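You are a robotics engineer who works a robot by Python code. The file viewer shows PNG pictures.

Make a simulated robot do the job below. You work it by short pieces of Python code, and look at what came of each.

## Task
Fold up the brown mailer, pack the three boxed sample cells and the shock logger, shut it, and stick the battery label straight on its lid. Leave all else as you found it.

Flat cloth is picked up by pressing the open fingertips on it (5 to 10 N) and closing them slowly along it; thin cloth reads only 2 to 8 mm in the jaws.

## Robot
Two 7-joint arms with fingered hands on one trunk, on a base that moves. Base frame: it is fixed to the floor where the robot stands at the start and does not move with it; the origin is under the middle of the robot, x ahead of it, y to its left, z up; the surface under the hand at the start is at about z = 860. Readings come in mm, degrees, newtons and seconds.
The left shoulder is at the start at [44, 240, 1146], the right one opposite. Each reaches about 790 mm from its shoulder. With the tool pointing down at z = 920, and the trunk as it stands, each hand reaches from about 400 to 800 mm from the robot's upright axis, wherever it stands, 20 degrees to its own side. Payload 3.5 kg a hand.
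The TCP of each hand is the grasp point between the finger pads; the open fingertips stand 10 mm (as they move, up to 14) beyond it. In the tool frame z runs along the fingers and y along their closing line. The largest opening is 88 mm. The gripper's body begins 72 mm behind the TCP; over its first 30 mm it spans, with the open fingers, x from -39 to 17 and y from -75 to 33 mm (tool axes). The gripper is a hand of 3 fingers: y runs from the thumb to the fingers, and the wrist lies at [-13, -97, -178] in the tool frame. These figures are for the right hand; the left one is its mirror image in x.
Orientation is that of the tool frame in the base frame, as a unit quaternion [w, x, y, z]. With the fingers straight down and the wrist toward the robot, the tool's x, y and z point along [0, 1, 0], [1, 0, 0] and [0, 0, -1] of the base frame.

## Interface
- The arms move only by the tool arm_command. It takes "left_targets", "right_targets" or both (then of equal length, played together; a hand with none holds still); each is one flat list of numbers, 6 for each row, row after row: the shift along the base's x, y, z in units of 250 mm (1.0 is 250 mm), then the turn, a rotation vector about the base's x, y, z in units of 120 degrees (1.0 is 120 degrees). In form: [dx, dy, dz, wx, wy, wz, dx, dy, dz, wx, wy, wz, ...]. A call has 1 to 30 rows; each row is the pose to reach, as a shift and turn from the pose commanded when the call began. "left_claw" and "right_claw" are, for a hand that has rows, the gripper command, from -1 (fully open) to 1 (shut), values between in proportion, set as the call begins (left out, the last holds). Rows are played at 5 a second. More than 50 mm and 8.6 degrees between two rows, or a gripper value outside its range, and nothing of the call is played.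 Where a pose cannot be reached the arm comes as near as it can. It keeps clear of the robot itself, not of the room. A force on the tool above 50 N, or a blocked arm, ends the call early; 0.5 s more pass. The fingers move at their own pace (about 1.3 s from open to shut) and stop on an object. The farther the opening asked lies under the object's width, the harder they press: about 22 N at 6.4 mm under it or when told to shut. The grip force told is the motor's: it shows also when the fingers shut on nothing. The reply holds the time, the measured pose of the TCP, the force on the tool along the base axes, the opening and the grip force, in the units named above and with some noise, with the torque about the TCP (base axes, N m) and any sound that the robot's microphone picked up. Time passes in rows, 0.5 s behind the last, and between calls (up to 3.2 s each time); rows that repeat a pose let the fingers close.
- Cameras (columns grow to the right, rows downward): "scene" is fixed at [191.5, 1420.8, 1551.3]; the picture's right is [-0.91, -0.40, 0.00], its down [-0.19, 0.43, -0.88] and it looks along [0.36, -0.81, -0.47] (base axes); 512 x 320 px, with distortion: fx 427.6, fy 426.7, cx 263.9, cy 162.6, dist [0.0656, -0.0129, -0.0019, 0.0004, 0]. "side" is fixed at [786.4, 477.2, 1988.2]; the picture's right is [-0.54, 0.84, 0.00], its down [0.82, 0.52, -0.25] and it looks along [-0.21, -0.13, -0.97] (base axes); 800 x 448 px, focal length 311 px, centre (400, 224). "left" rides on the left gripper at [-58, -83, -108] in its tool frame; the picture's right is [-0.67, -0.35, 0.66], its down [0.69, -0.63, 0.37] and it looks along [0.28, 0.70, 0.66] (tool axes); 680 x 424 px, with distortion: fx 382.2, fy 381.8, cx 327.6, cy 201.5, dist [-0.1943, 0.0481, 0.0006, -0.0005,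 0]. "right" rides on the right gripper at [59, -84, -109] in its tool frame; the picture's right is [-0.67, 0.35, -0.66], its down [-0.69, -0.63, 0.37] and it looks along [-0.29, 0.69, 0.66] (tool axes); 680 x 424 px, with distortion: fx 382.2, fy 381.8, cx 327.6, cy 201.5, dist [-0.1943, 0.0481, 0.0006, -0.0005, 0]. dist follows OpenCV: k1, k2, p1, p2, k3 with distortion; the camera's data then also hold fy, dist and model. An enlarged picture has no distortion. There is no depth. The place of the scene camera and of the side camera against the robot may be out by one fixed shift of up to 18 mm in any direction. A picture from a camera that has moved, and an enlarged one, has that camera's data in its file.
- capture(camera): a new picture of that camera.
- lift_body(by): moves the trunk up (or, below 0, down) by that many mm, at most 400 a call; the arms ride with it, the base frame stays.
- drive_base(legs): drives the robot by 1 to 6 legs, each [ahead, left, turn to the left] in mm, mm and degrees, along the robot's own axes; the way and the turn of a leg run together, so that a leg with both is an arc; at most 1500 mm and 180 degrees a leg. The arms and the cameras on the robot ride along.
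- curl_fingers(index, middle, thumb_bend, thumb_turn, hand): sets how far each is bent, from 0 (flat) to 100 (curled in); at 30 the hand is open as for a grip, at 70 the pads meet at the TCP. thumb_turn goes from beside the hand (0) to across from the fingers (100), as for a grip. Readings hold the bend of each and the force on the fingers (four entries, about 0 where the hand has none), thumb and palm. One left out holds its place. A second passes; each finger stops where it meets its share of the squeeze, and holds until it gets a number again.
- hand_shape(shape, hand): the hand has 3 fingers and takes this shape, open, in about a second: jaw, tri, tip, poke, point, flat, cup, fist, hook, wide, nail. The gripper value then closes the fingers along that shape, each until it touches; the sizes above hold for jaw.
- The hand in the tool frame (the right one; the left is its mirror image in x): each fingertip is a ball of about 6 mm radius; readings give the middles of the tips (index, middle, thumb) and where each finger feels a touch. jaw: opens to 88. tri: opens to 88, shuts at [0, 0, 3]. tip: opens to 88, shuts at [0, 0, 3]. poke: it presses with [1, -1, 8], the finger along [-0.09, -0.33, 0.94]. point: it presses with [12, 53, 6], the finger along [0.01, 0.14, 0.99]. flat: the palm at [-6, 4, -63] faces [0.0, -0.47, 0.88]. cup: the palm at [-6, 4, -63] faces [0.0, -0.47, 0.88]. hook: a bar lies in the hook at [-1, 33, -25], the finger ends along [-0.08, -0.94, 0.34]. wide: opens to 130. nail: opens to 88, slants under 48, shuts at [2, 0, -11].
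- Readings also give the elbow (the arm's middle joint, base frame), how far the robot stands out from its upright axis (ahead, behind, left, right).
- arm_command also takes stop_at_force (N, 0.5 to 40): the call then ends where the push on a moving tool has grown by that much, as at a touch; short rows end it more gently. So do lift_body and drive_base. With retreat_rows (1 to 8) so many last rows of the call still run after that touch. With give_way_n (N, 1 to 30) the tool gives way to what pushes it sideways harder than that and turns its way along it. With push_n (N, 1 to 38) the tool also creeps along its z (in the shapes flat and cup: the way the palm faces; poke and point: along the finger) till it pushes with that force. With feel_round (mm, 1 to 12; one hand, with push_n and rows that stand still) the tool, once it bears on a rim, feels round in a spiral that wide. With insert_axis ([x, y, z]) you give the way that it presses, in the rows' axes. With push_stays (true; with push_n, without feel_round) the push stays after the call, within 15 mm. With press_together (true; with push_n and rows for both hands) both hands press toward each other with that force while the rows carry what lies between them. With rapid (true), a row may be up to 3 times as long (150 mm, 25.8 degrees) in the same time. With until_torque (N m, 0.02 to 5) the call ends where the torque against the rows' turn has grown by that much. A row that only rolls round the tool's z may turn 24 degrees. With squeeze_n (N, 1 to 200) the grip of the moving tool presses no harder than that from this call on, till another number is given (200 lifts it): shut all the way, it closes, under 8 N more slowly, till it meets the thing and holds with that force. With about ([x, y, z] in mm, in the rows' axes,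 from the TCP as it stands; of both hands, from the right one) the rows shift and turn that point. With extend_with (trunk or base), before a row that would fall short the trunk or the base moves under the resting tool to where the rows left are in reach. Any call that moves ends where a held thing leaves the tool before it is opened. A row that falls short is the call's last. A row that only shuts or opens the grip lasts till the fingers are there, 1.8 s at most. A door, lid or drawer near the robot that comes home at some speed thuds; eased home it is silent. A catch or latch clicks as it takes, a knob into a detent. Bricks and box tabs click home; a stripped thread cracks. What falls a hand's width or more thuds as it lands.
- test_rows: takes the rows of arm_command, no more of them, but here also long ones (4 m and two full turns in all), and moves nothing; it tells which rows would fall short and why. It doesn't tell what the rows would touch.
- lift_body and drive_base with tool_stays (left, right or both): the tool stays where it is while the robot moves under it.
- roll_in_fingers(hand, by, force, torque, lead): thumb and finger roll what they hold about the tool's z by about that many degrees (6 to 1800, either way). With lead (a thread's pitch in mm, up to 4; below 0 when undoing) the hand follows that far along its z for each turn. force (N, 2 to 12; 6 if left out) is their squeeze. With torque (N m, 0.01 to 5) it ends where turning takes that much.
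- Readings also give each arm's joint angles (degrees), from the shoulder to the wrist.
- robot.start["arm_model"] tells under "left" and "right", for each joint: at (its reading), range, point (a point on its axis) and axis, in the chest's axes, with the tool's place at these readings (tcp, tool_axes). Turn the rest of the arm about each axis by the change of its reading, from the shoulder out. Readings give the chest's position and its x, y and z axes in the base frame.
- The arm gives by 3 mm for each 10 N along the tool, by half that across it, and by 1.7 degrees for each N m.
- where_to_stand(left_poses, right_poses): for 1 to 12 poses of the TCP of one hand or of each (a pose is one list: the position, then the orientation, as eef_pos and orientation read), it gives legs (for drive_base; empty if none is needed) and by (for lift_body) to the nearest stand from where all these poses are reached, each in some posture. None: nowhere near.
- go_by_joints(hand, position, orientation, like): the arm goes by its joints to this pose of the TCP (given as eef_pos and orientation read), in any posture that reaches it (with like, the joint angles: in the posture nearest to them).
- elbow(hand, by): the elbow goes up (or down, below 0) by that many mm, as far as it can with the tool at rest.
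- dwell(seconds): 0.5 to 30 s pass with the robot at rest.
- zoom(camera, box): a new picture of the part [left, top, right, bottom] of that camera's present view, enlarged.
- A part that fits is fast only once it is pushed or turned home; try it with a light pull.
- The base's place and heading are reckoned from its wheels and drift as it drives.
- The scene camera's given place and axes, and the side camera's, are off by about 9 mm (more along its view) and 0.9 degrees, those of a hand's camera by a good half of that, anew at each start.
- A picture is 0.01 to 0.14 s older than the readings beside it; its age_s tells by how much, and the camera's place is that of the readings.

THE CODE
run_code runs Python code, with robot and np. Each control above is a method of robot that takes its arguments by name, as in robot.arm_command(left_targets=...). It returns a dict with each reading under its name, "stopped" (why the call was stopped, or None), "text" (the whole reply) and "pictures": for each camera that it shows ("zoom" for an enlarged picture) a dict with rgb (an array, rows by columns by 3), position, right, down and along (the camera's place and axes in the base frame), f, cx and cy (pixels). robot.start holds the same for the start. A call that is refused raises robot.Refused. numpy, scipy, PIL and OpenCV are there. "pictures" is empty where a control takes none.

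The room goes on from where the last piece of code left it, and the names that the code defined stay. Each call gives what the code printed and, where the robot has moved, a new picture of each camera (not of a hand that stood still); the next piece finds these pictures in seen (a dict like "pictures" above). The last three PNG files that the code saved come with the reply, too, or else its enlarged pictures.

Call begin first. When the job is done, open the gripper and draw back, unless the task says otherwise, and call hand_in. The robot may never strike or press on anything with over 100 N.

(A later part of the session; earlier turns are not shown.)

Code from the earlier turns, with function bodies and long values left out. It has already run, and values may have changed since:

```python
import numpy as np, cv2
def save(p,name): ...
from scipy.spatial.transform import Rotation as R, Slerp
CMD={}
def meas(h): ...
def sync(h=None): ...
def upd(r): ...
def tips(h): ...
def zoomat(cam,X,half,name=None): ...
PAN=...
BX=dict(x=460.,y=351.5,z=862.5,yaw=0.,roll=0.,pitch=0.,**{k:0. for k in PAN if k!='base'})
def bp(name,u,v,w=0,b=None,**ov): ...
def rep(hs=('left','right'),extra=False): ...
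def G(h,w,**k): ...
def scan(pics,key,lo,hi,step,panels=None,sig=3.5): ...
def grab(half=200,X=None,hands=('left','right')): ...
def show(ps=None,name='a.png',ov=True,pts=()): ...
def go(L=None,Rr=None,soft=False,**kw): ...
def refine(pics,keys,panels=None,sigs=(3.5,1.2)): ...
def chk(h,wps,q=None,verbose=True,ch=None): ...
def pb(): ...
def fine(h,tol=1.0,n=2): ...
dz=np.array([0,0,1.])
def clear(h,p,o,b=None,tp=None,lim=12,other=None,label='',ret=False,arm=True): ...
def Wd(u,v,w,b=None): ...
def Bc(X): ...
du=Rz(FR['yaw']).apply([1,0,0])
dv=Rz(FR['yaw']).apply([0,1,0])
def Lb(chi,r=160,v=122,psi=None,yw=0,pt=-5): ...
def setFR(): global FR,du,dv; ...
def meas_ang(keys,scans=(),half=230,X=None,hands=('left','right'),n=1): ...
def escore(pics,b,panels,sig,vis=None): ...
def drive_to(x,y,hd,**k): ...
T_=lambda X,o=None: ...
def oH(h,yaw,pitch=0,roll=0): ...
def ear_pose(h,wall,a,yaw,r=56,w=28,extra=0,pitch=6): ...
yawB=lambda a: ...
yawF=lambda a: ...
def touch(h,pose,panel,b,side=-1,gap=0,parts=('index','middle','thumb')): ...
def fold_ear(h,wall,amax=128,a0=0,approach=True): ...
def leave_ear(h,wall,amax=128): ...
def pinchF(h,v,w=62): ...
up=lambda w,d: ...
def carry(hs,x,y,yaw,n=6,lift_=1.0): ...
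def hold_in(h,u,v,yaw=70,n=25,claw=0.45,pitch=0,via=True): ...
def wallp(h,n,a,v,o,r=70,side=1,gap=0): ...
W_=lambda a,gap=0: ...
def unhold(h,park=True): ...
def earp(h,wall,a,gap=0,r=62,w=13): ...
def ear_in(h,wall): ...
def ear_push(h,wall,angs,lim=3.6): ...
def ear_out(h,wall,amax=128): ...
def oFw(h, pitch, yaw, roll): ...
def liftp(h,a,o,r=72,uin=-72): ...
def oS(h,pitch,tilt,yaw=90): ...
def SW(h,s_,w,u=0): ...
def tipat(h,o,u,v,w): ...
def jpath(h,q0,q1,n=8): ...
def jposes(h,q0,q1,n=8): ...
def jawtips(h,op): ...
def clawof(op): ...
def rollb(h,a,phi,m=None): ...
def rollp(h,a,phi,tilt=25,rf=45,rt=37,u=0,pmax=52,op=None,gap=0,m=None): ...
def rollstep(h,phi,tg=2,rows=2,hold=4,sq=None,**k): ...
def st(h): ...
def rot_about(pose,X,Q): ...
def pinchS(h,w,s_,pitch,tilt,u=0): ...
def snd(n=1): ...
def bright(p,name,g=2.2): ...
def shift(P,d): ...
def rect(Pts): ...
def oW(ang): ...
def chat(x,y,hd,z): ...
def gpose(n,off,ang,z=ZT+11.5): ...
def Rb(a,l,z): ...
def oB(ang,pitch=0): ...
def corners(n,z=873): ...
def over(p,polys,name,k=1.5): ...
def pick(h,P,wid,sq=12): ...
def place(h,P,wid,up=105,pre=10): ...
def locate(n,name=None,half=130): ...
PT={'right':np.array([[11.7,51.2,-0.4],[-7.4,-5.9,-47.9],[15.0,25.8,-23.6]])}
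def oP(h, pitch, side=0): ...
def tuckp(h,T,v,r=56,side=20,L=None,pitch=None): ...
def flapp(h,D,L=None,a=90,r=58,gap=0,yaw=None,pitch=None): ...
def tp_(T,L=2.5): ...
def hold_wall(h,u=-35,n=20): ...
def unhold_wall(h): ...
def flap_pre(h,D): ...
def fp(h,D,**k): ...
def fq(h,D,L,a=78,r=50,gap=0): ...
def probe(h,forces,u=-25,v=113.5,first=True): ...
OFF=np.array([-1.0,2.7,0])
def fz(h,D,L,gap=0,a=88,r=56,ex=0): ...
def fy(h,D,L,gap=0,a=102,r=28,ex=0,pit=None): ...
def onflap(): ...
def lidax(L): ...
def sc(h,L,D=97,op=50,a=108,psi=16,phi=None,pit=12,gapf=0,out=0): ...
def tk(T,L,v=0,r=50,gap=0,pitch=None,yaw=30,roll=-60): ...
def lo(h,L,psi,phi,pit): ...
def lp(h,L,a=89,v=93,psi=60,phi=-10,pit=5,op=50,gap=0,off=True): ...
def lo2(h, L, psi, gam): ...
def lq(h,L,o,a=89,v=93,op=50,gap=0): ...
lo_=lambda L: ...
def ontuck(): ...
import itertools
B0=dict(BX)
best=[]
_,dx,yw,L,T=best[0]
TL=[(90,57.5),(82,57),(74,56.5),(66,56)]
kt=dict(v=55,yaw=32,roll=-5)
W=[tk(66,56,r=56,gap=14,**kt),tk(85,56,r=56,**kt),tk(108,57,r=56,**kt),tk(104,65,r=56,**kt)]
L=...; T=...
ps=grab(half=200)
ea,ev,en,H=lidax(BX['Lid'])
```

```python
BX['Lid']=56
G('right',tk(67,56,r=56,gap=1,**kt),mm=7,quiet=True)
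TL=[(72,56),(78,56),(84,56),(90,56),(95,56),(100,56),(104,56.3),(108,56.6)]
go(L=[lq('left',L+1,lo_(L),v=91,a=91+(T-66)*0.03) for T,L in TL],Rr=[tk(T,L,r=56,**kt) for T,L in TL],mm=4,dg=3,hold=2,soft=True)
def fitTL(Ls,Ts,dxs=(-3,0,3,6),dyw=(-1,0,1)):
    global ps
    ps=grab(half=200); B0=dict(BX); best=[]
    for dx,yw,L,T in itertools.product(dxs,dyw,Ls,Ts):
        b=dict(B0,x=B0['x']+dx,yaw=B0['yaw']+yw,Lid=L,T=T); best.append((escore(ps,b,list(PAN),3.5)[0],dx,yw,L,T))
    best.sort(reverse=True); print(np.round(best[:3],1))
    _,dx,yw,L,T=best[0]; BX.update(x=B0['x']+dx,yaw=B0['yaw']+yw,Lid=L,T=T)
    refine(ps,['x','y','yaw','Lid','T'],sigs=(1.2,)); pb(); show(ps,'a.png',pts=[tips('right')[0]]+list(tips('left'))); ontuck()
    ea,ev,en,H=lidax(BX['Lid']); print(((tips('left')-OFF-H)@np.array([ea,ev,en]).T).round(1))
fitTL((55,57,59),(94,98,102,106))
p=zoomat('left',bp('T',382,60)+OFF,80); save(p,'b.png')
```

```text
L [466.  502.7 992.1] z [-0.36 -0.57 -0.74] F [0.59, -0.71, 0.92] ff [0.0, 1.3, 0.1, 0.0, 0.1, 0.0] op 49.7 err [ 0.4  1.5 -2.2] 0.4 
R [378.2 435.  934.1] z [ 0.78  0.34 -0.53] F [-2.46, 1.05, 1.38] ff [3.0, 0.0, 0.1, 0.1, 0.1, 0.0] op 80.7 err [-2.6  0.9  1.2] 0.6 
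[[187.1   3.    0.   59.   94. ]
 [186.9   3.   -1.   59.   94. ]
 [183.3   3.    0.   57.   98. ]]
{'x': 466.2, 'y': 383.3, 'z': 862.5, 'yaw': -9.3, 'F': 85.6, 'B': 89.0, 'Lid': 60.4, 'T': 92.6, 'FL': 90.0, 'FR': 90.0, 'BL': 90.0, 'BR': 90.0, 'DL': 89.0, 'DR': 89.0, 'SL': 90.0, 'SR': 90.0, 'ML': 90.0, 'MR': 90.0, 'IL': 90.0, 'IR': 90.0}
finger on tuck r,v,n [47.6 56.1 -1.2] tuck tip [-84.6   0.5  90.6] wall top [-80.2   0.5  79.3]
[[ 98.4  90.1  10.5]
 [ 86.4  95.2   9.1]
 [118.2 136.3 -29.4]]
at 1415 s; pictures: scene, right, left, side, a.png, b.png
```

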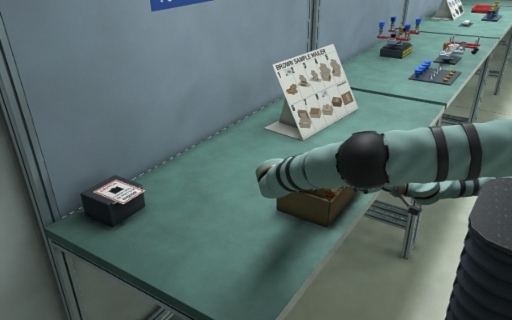

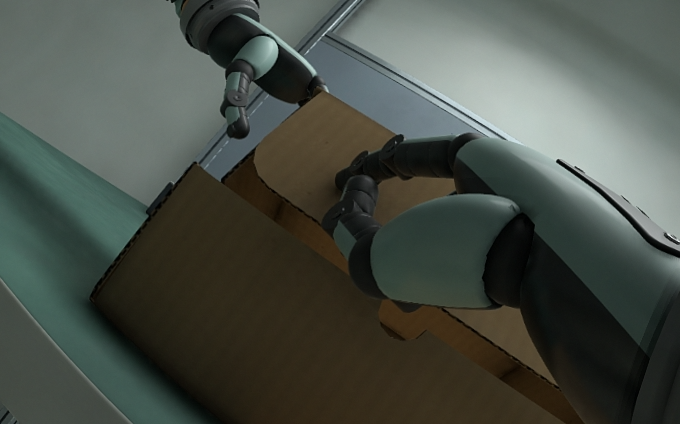

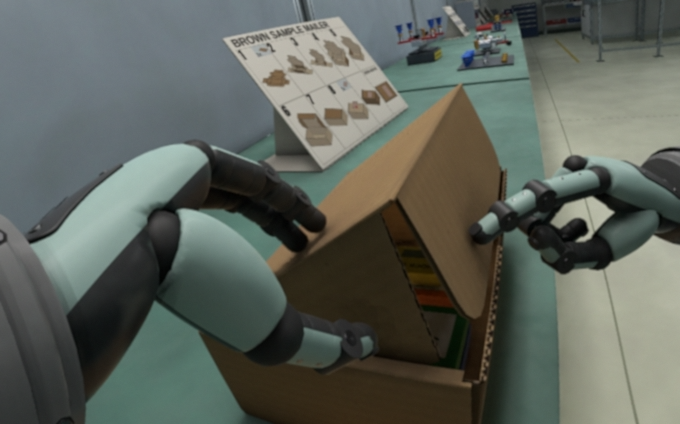

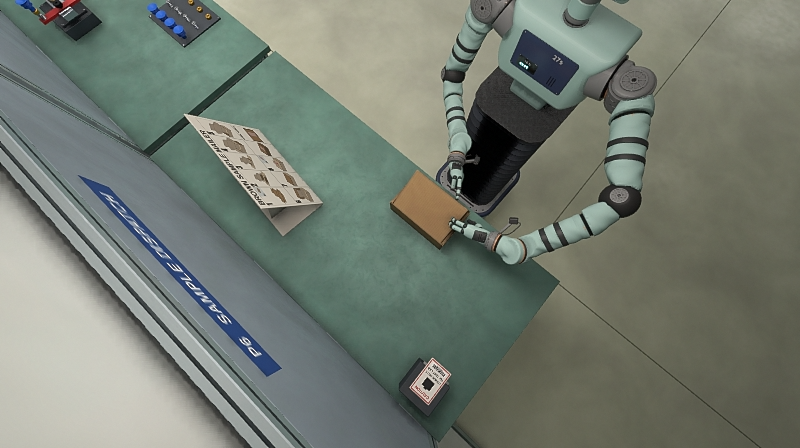

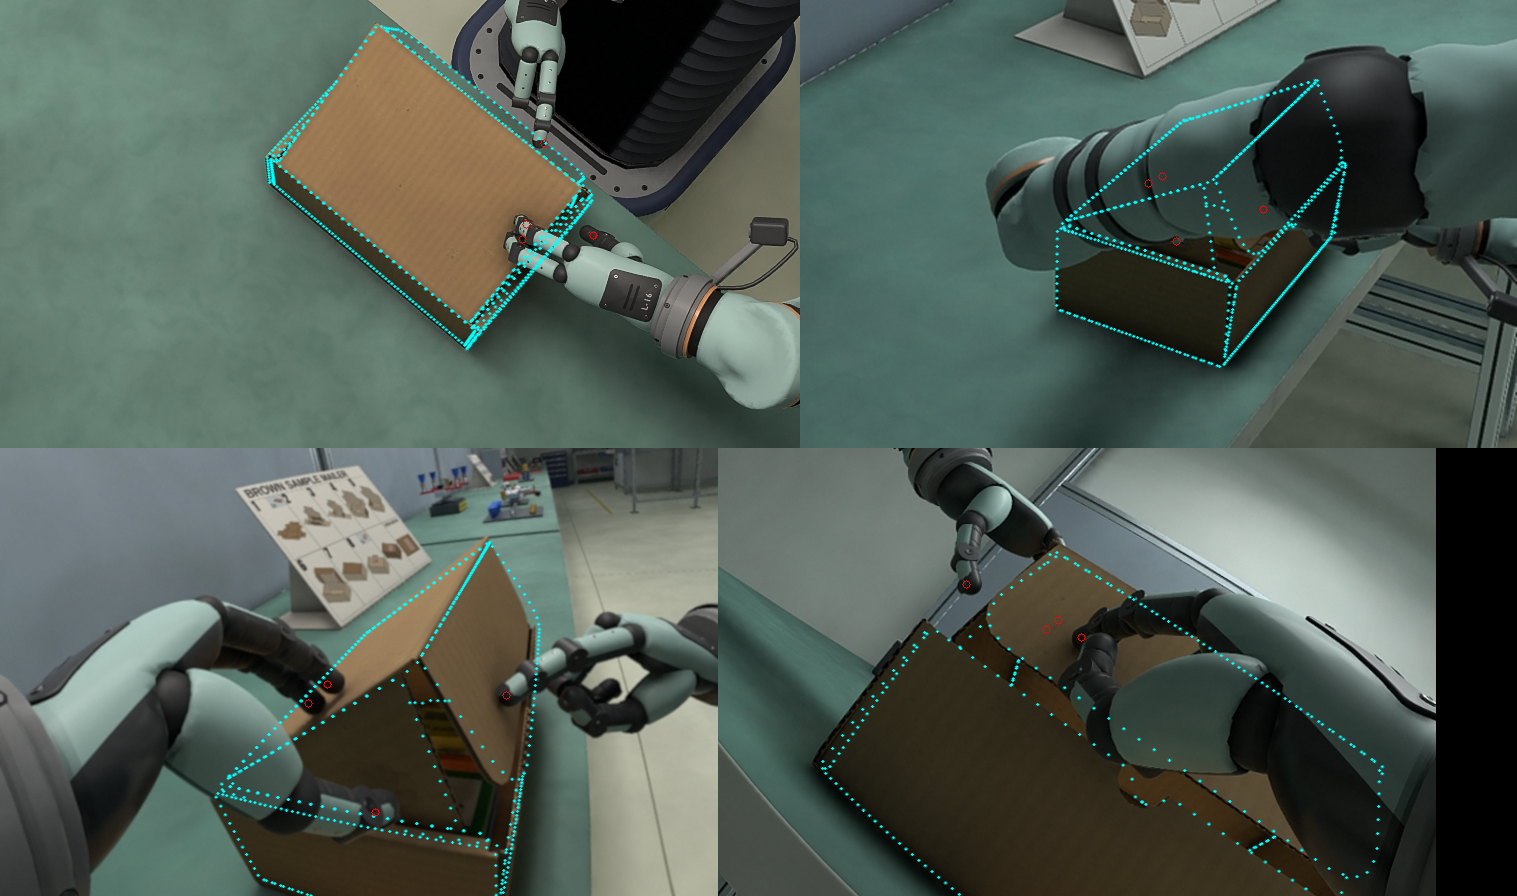

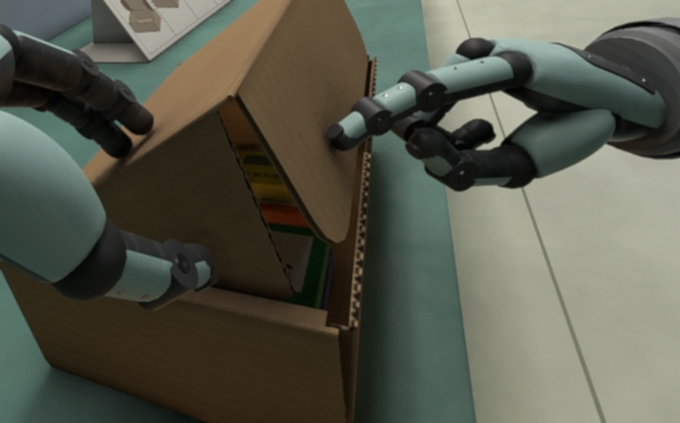

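```python
BX.update(Lid=59.3,T=102); setFR()
ea,ev,en,H=lidax(59.3); Hh=H+OFF
def swing(P,deg,off):
    Q=R.from_rotvec(-ev*np.radians(deg)); X=P[0]+P[1].apply(off); X2=Hh+Q.apply(X-Hh); return (P[0]+X2-X,P[1])
Lc,Rc=CMD['left'],CMD['right']; offL=jawtips('left',50)[:2].mean(0); offR=PT['right'][0]
ds=np.linspace(1,6.5,5)
WL=[swing(Lc,d,offL) for d in ds]; WR=[shift(swing(Rc,d,offR),du*1.5) for d in ds]
print(WL[-1][0]-Lc[0],WR[-1][0]-Rc[0])
clear('right',*shift(WR[-1],-OFF),b=dict(Lid=65.8,T=103),lim=15); clear('left',*shift(WL[-1],-OFF),b=dict(Lid=65.8,T=103),lim=15,tp=jawtips('left',50))
go(L=WL,Rr=WR,mm=4,dg=3,hold=2,soft=True)
BX.update(Lid=65.5,T=102); ps=grab(half=200); show(ps,'a.png',pts=[tips('right')[0]]); ontuck()
p=zoomat('left',bp('T',382,60)+OFF,80); save(p,'b.png')
```

```text
[-5.94749587  0.96967681 -8.89009131] [ -1.27578788   0.20800383 -17.10222838]
 right index2/T:-3 index1/T:6 middle0/F:8 middle1/F:8 index2/F:12 thumb2/F:15
 left middle2/Lid:0 index2/Lid:3 middle2/DL:8 index2/DL:14
L [460.7 503.6 983.8] z [-0.35 -0.57 -0.74] F [2.01, 1.31, 2.61] ff [0.0, 2.9, 0.0, 0.1, 0.1, 0.1] op 49.2 err [ 1.1  1.4 -1.6] 0.3 
R [377.1 435.4 914.6] z [ 0.78  0.33 -0.53] F [-3.09, -0.54, -0.11] ff [2.3, 0.0, 0.0, 0.0, 0.0, 0.0] op 80.7 err [-2.4  1.1 -1.2] 0.5 
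finger on tuck r,v,n [52.  56.1 -6. ] tuck tip [-75.4   0.   72.1] wall top [-82.2   0.   79.3]
at 1417 s; pictures: scene, right, left, side, a.png, b.png
```

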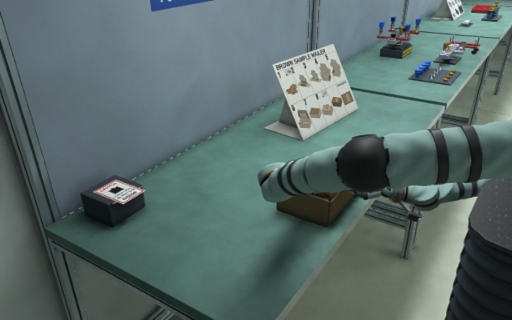

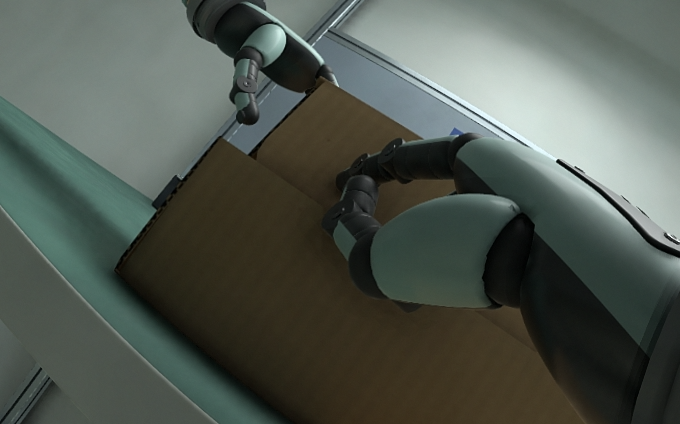

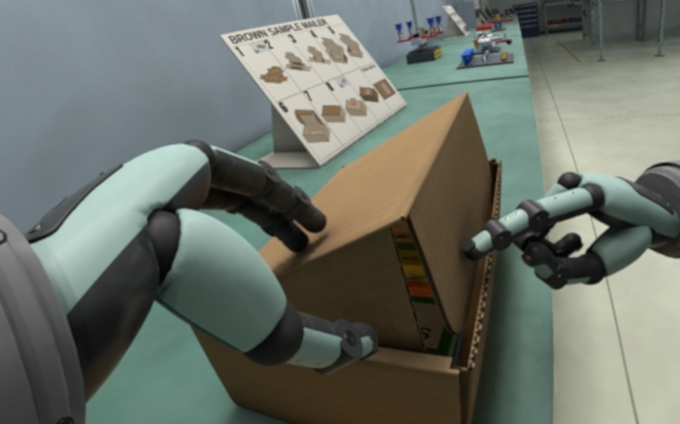

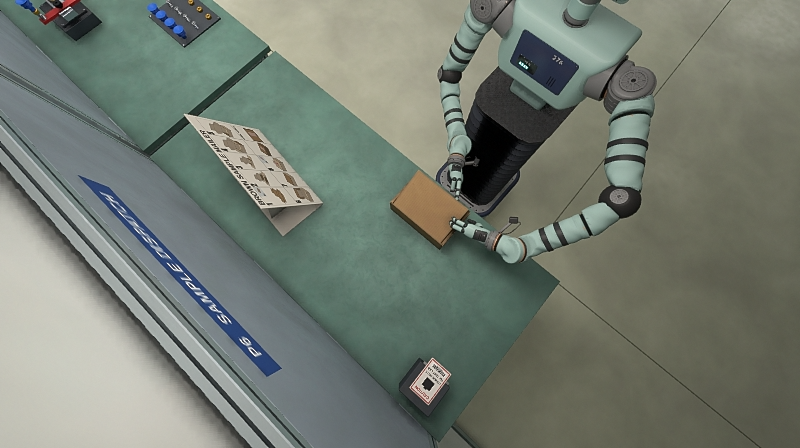

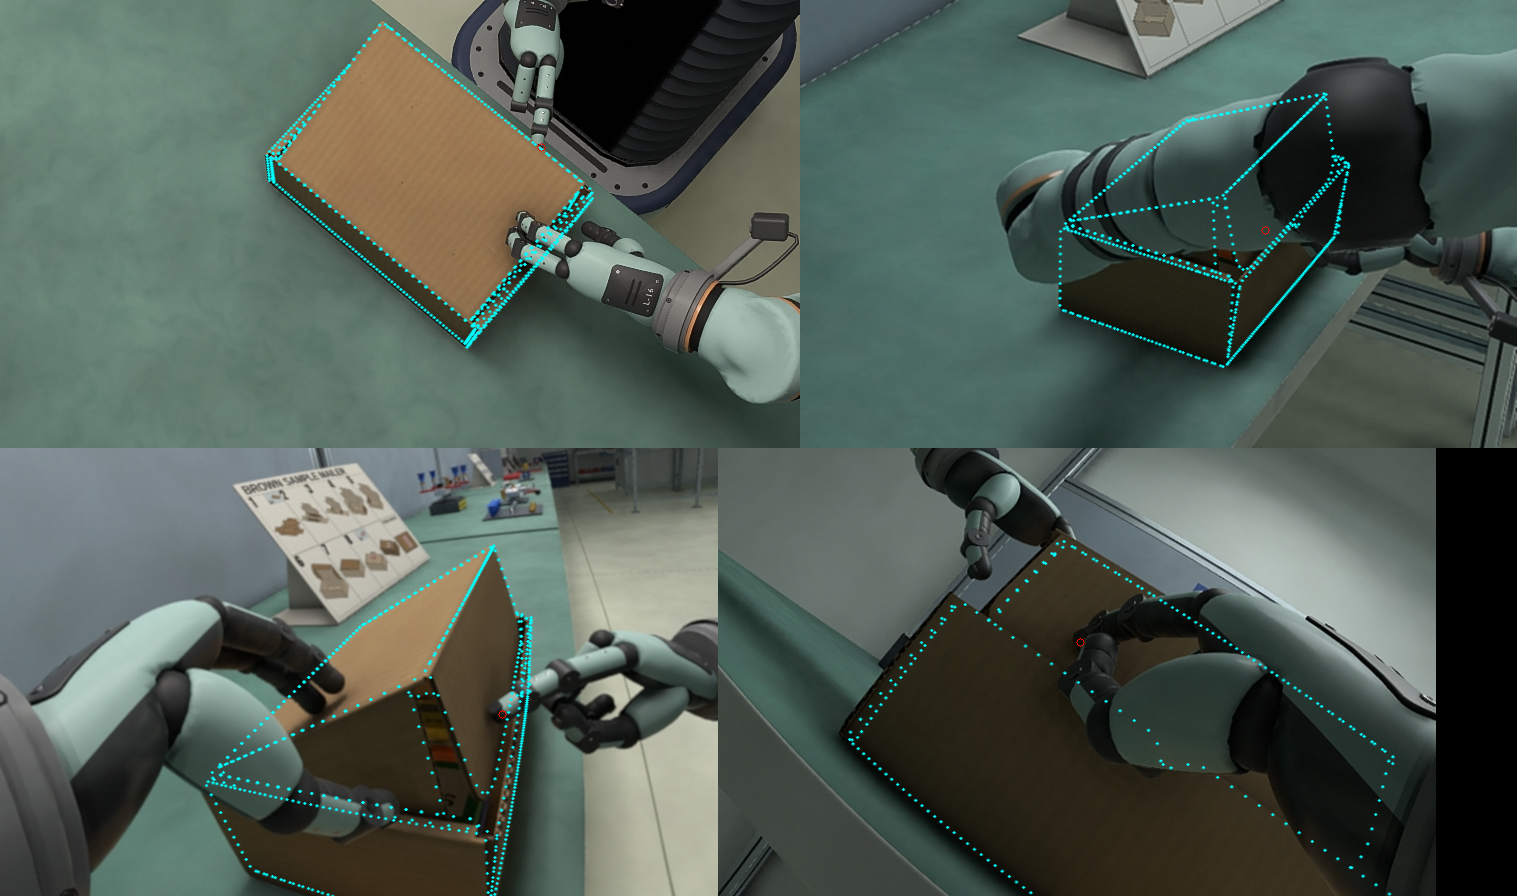

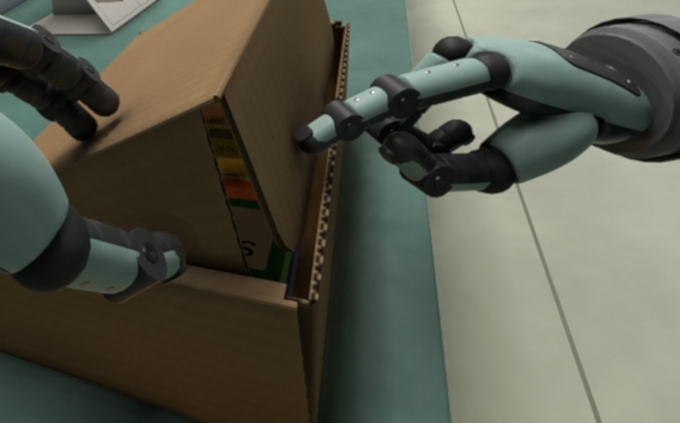

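```python
Rc2=CMD['right']
go(L=[swing(Lc,7.5,offL),swing(Lc,8.5,offL),swing(Lc,10,offL)],Rr=[shift(Rc2,-du*3-dz*1),shift(Rc2,-du*8+dz*1),shift(Rc2,-du*20+dz*10)],mm=4,dg=3,hold=1,soft=True)
WL=[swing(Lc,d,offL) for d in (12,14,16)]
clear('left',*shift(WL[-1],-OFF),b=dict(Lid=75,T=92),lim=20,tp=jawtips('left',50))
go(L=WL,Rr=[shift(Rc2,-du*(25+8*i)+dz*(15+12*i)) for i in range(3)],mm=6,hold=2,soft=True)
BX.update(Lid=75,T=92); ps=grab(half=200); show(ps,'a.png')
p=zoomat('left',bp('T',350,60)+OFF,90); save(p,'b.png')
```

```text
L [457.6 505.2 979.2] z [-0.36 -0.57 -0.74] F [2.3, -0.2, 3.1] ff [0.1, 4.2, 0.0, 0.0, 0.0, 0.0] op 49.5 err [ 0.7  2.5 -1.1] 0.4 
R [358.5 440.  927.4] z [ 0.78  0.33 -0.53] F [0.0, 0.8, 0.3] ff [0.0, 0.1, 0.0, 0.0, 0.0, 0.0] op 80.7 err [-1.3  2.5  1.6] 0.4 
 left middle2/Lid:-1 index2/Lid:4 middle2/DL:7 thumb2/SL:12 thumb2/ML:12 middle1/Lid:13 index2/DL:14 thumb2/FL:16 index1/Lid:17
L [454.5 505.1 970.3] z [-0.36 -0.57 -0.74] F [0.49, -1.12, 3.68] ff [0.0, 3.6, 0.1, 0.0, 0.0, 0.1] op 49.6 err [ 1.7  1.8 -1. ] 0.3 
R [336.4 441.9 953.6] z [ 0.78  0.33 -0.53] F [0.23, 0.15, 0.28] ff [0.0, 0.0, 0.0, 0.0, 0.1, 0.0] op 80.7 err [-2.7  1.  -1.2] 0.4
at 1421 s; pictures: scene, right, left, side, a.png, b.png
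```

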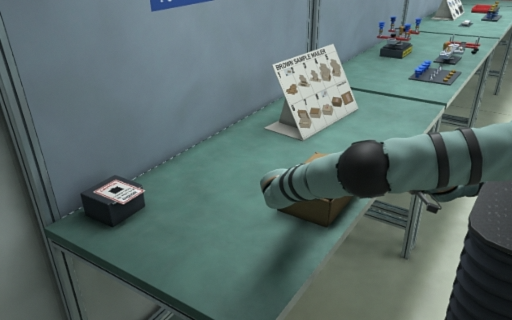

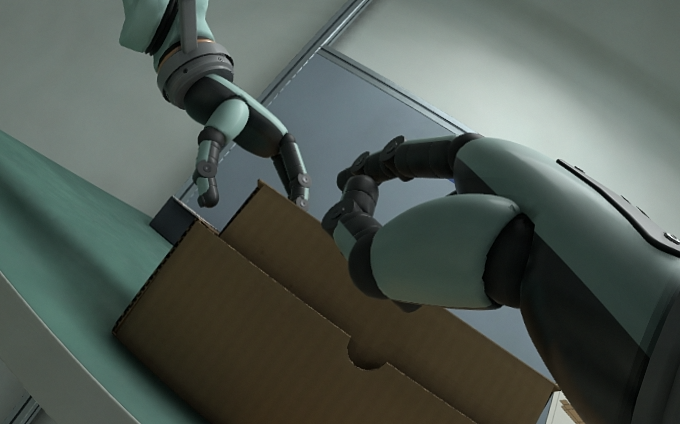

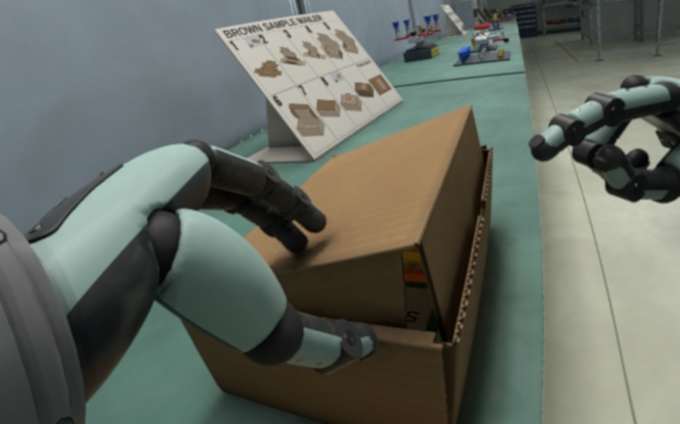

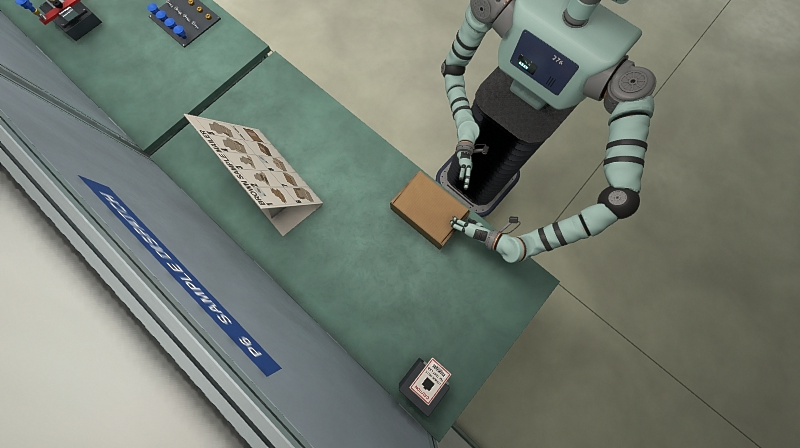

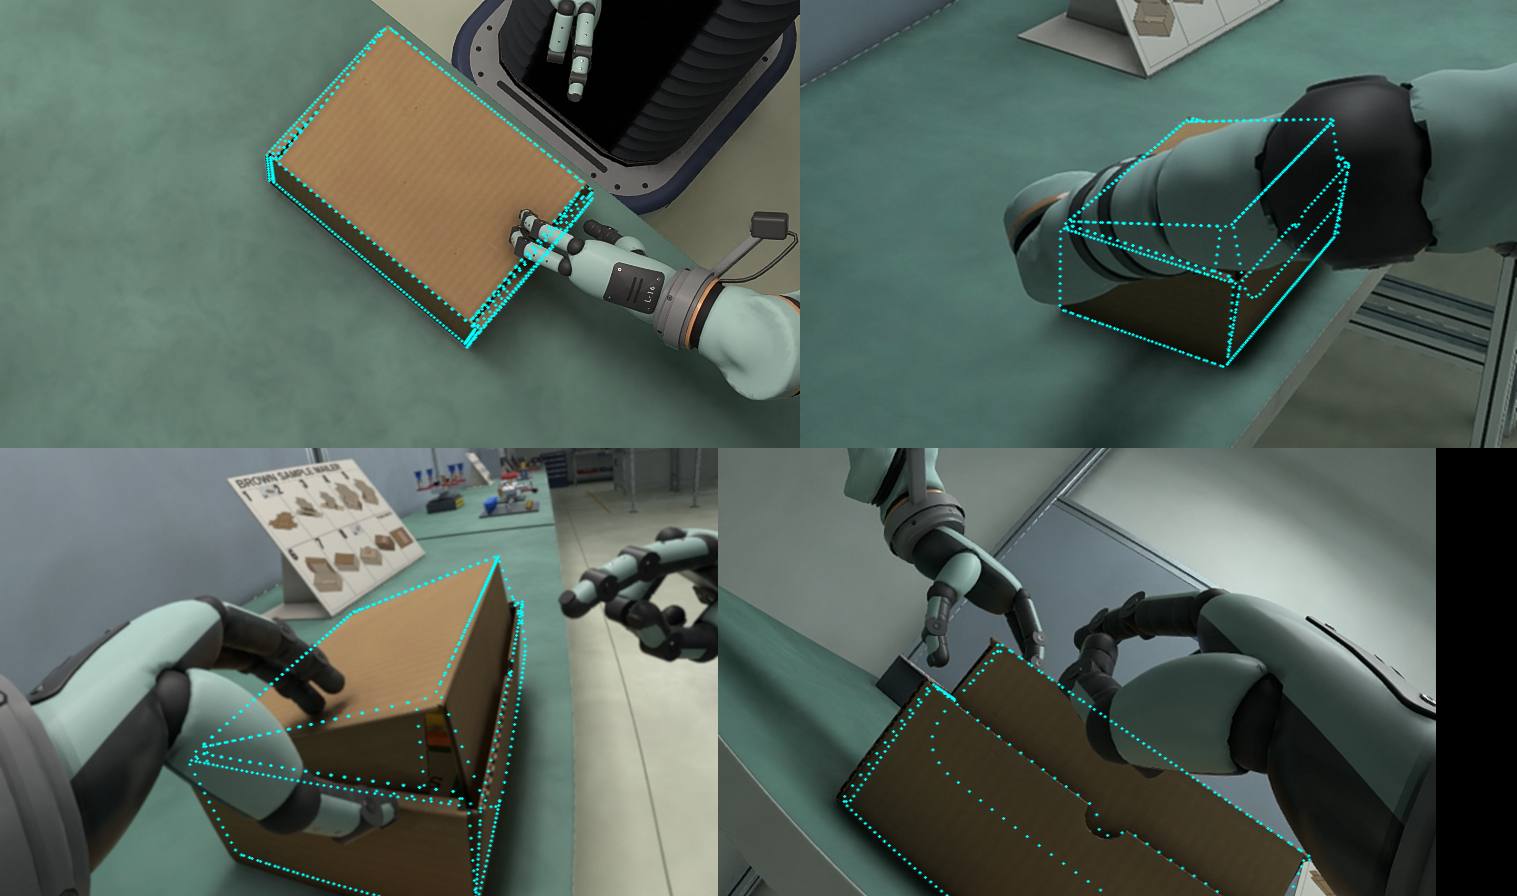

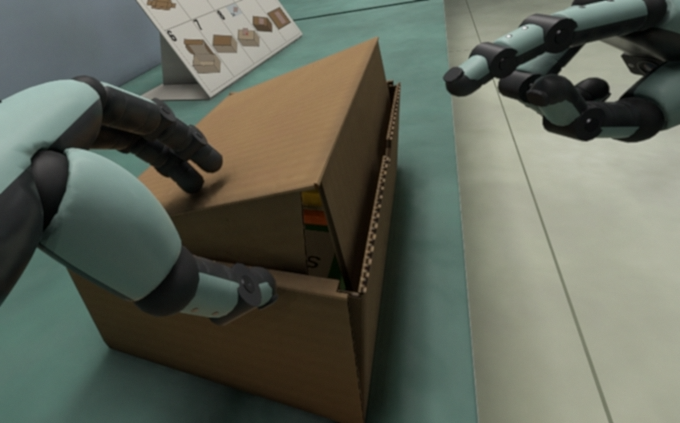

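```python
WL=[swing(Lc,d,offL) for d in np.linspace(18,32,8)]
clear('left',*shift(WL[-1],-OFF),b=dict(Lid=90,T=91),lim=20,tp=jawtips('left',50))
G('left',WL[:5],mm=4,hold=1,stop_at_force=6,soft=True)
G('left',WL[5:],mm=2,hold=2,stop_at_force=6,soft=True)
print(Bc(tips('left')-OFF)); snd(3)
BX.update(Lid=90,T=91); ps=grab(half=200); show(ps,'a.png',ov=False)
p=zoomat('left',bp('T',310,60)+OFF,90); save(p,'b.png')
```

```text
left middle2/Lid:-4 index2/Lid:3 middle2/DL:6 thumb2/SL:6 middle1/Lid:8 thumb2/FL:10 thumb2/ML:10 middle2/ML:11 middle2/IL:11
L [449.5 505.6 955.5] z [-0.35 -0.57 -0.74] F [0.5, -1.2, 1.5] ff [0.0, 2.1, 0.0, 0.0, 0.0, 0.0] op 49.1 err [1.3 1.5 0. ] 0.4 
L [448.9 505.4 944.7] z [-0.35 -0.57 -0.74] F [1.14, 1.03, 4.26] ff [0.1, 4.0, 0.0, 0.1, 0.0, 0.0] op 49.5 err [ 2.1  1.1 -1. ] 0.4 
[[-19.3  90.   91.9]
 [ -9.7  94.8  84.9]
 [-56.6 136.2  67.3]]
at 1424 s; pictures: scene, left, side, a.png, b.png
```

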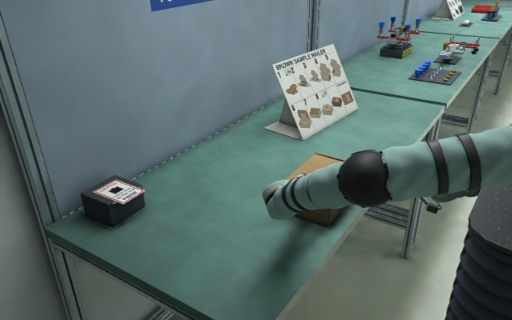

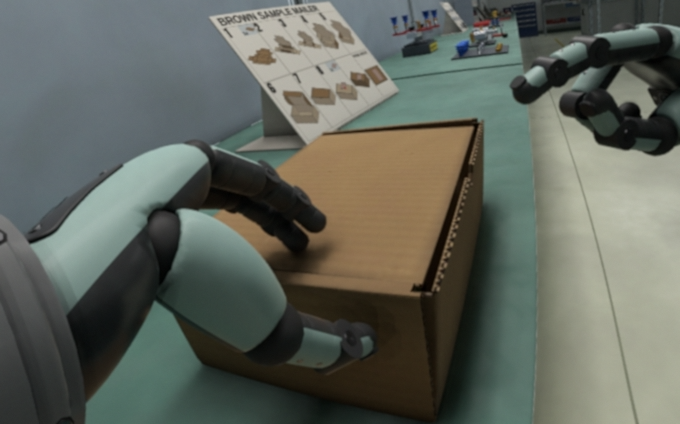

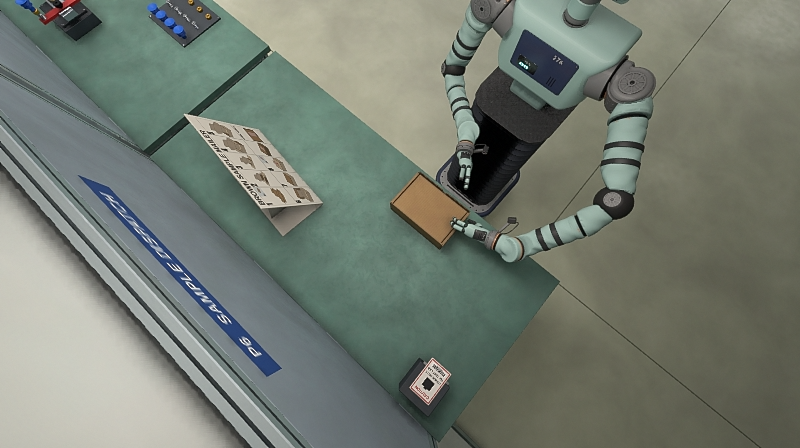

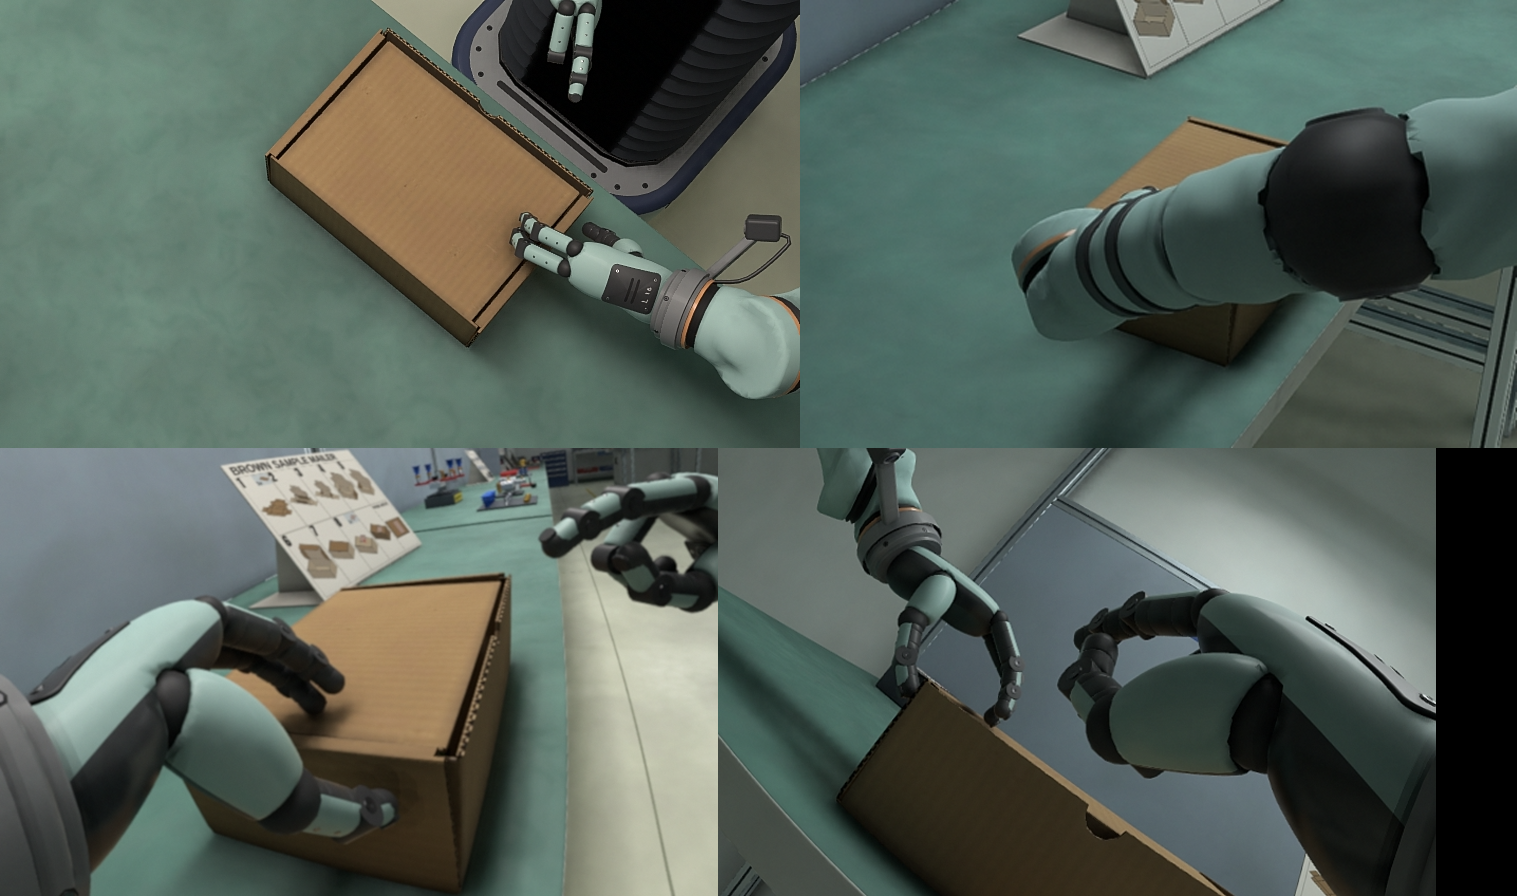

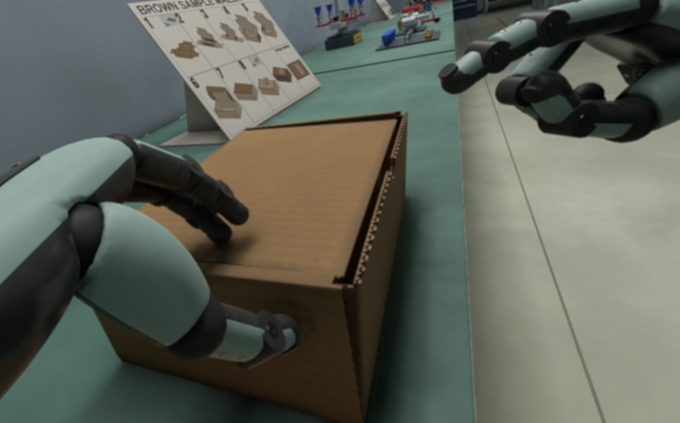

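```python
r=G('left',shift(CMD['left'],-dz*5),mm=1,hold=2,stop_at_force=4,soft=True); print(Bc(tips('left')-OFF), r['text'][-300:])
for i in range(3):
    upd(robot.dwell(seconds=10)); rep(['left'])
sync('left'); P=CMD['left']
for d in (2,4,6,8,11):
    G('left',shift(P,dz*d),mm=2,hold=2,soft=True); print(d,Bc(tips('left')[1]-OFF))
ps=grab(half=200); show(ps,'a.png',ov=False)
p=zoomat('left',bp('T',310,60)+OFF,90); save(p,'b.png')
```

```text
L [447.4 505.1 945. ] z [-0.35 -0.57 -0.74] F [-1.4, 0.2, 3.8] ff [0.0, 4.1, 0.0, 0.0, 0.0, 0.0] op 49.5 err [0. 0. 0.] 0.0 STOP stopped in row 4 (left hand): the force on the tool changed 
[[-20.9  89.4  92.3]
 [-12.1  96.3  84.6]
 [-57.8 135.7  67.4]] , 361.0]
chest position: [-97.2, 478.3, 1252.1]
chest axes: [[0.9839, -0.1727, -0.0456], [0.1728, 0.985, -0.0006], [0.045, -0.0073, 0.999]]
stopped in row 4 (left hand): the force on the tool changed by as much as was asked; the commanded pose now lies on the row's line, as far along as the tool got
L [447.8 505.2 944.7] z [-0.35 -0.58 -0.74] F [-1.7, -0.5, 3.3] ff [0.0, 2.9, 0.0, 0.0, 0.0, 0.1] op 49.8 err [ 0.4  0.1 -0.3] 0.1 
L [447.8 505.4 944.6] z [-0.36 -0.57 -0.74] F [-1.1, -1.0, 1.8] ff [0.0, 2.8, 0.1, 0.1, 0.0, 0.0] op 50.1 err [ 0.4  0.3 -0.4] 0.2 
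L [449.  505.9 943.2] z [-0.35 -0.57 -0.74] F [-0.4, 0.4, 2.7] ff [0.0, 2.9, 0.0, 0.0, 0.0, 0.0] op 49.4 err [ 1.6  0.8 -1.8] 0.3 
L [449.3 505.7 945.7] z [-0.35 -0.57 -0.74] F [-0.03, 0.2, -0.42] ff [0.0, 0.1, 0.0, 0.0, 0.1, 0.0] op 49.0 err [ 0.3 -0.2  0.5] 0.2 
2 [-9.1 97.2 84.8]
L [447.6 505.3 947.8] z [-0.35 -0.57 -0.74] F [0.14, -0.27, 0.09] ff [0.1, 0.0, 0.0, 0.0, 0.1, 0.1] op 49.6 err [-1.4 -0.6  0.6] 0.2 
4 [-11.3  95.4  87.4]
L [448.6 505.2 950.5] z [-0.35 -0.57 -0.74] F [-0.25, 0.21, 0.0] ff [0.0, 0.0, 0.0, 0.0, 0.1, 0.1] op 49.6 err [-0.4 -0.7  1.3] 0.2 
6 [-10.3  95.5  90.1]
L [447.1 506.5 952.4] z [-0.35 -0.57 -0.74] F [0.28, -0.45, -0.17] ff [0.0, 0.0, 0.0, 0.0, 0.0, 0.1] op 49.6 err [-1.9  0.6  1.2] 0.2 
8 [-12.   96.5  92. ]
L [448.2 505.4 955.1] z [-0.35 -0.57 -0.74] F [0.22, 0.41, -0.14] ff [0.0, 0.0, 0.0, 0.1, 0.0, 0.1] op 49.6 err [-0.8 -0.5  0.9] 0.2 
11 [-10.7  95.6  94.7]
at 1459 s; pictures: scene, left, side, a.png, b.png
```

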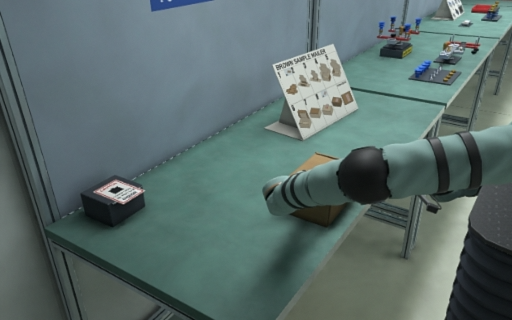

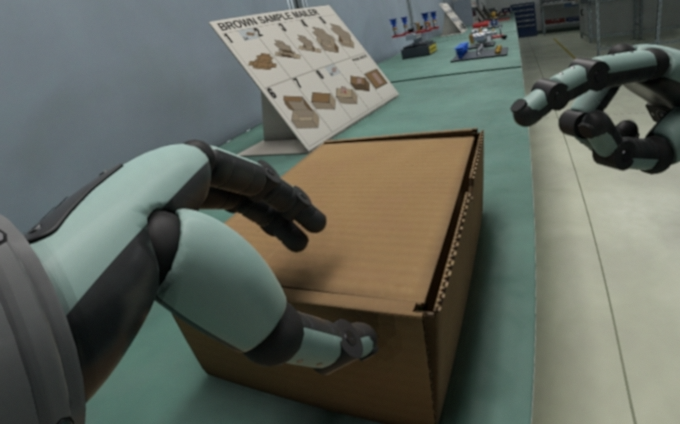

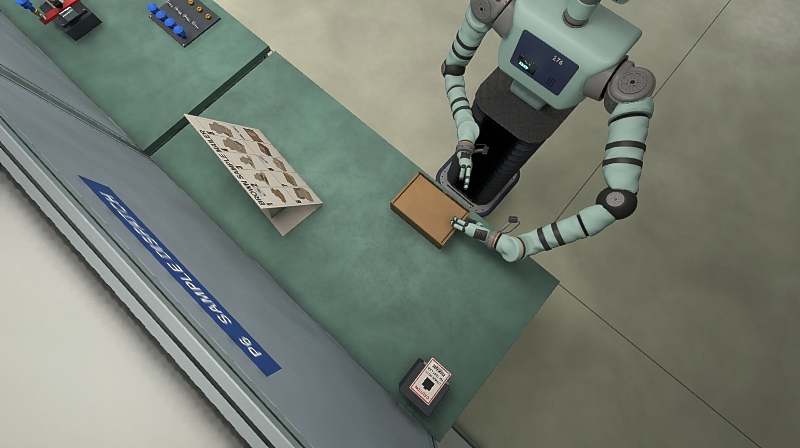

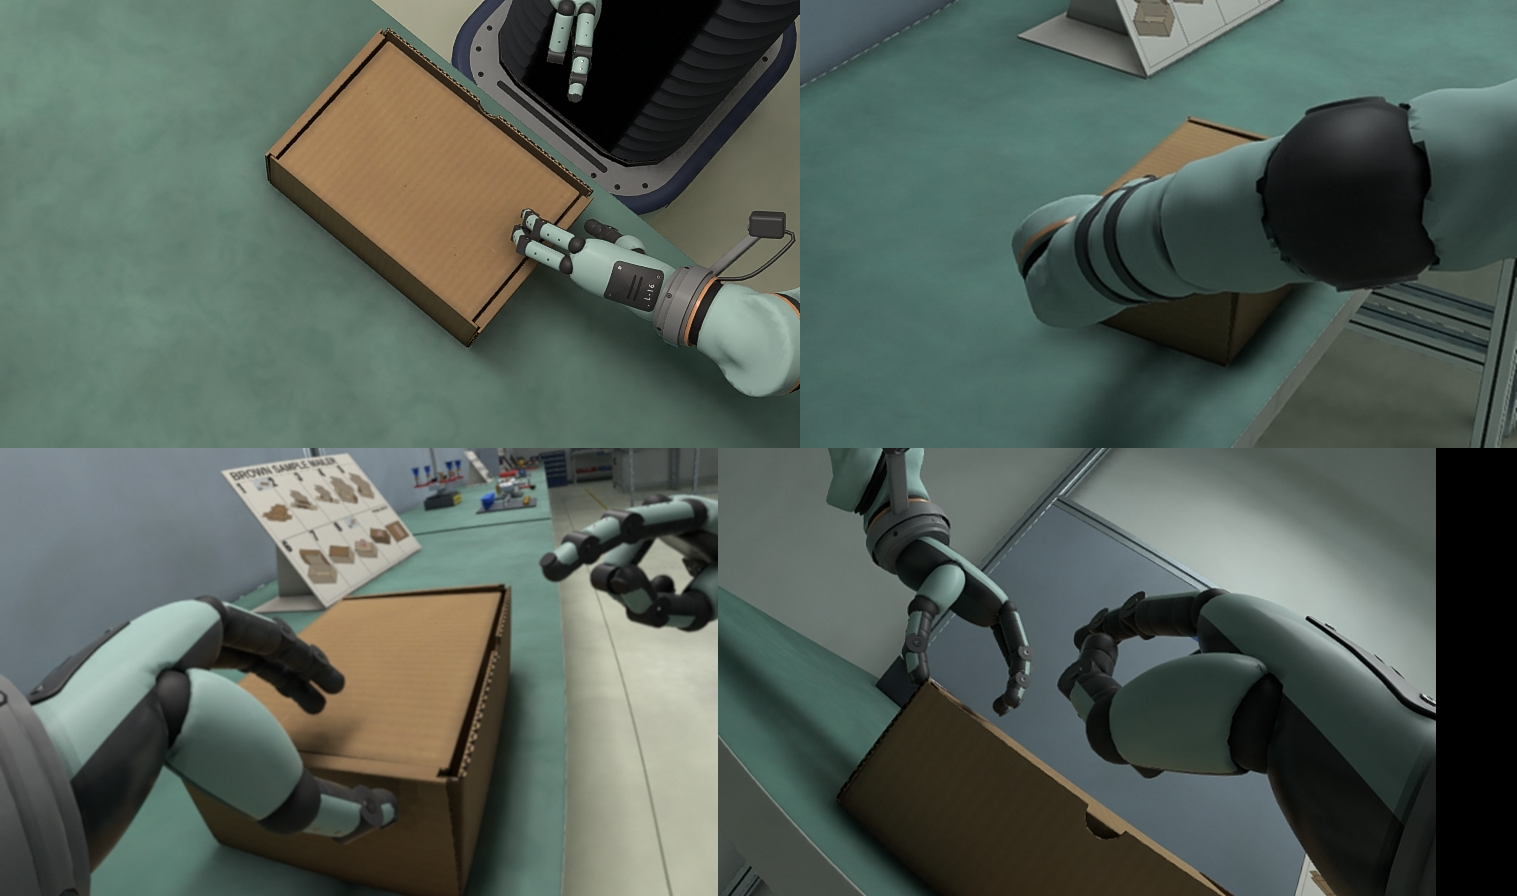

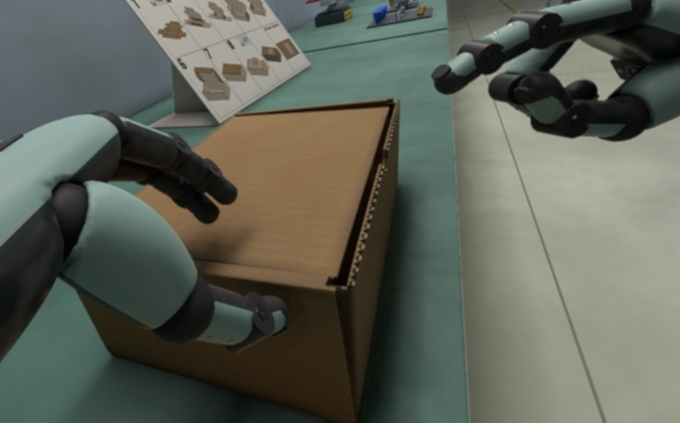

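```python
G('left',shift(CMD['left'],dz*70+dv*30),mm=20,quiet=True)
WL=[(Wd(-20,230,200),oH('left',30,20,0))]; WR=[shift(CMD['right'],dz*60-dv*40),(Wd(-60,-200,190),oH('right',10,25,0))]
chk('left',WL); chk('right',WR)
```

```text
chk left ok (26, 0, [102.0, 77.0, -121.0, 110.0, 7.0, -14.0, 108.0]) end [ 102.   77. -121.  110.    7.  -14.  108.] elbow [ 212.  894. 1359.]
chk right ok (14, 1, [23.0, 44.0, -35.0, 130.0, 18.0, -66.0, 72.0]) end [ 29.  52. -29. 126.  40. -77.  71.] elbow [   8.   -4. 1092.]
at 1461 s; pictures: scene, left, side
```

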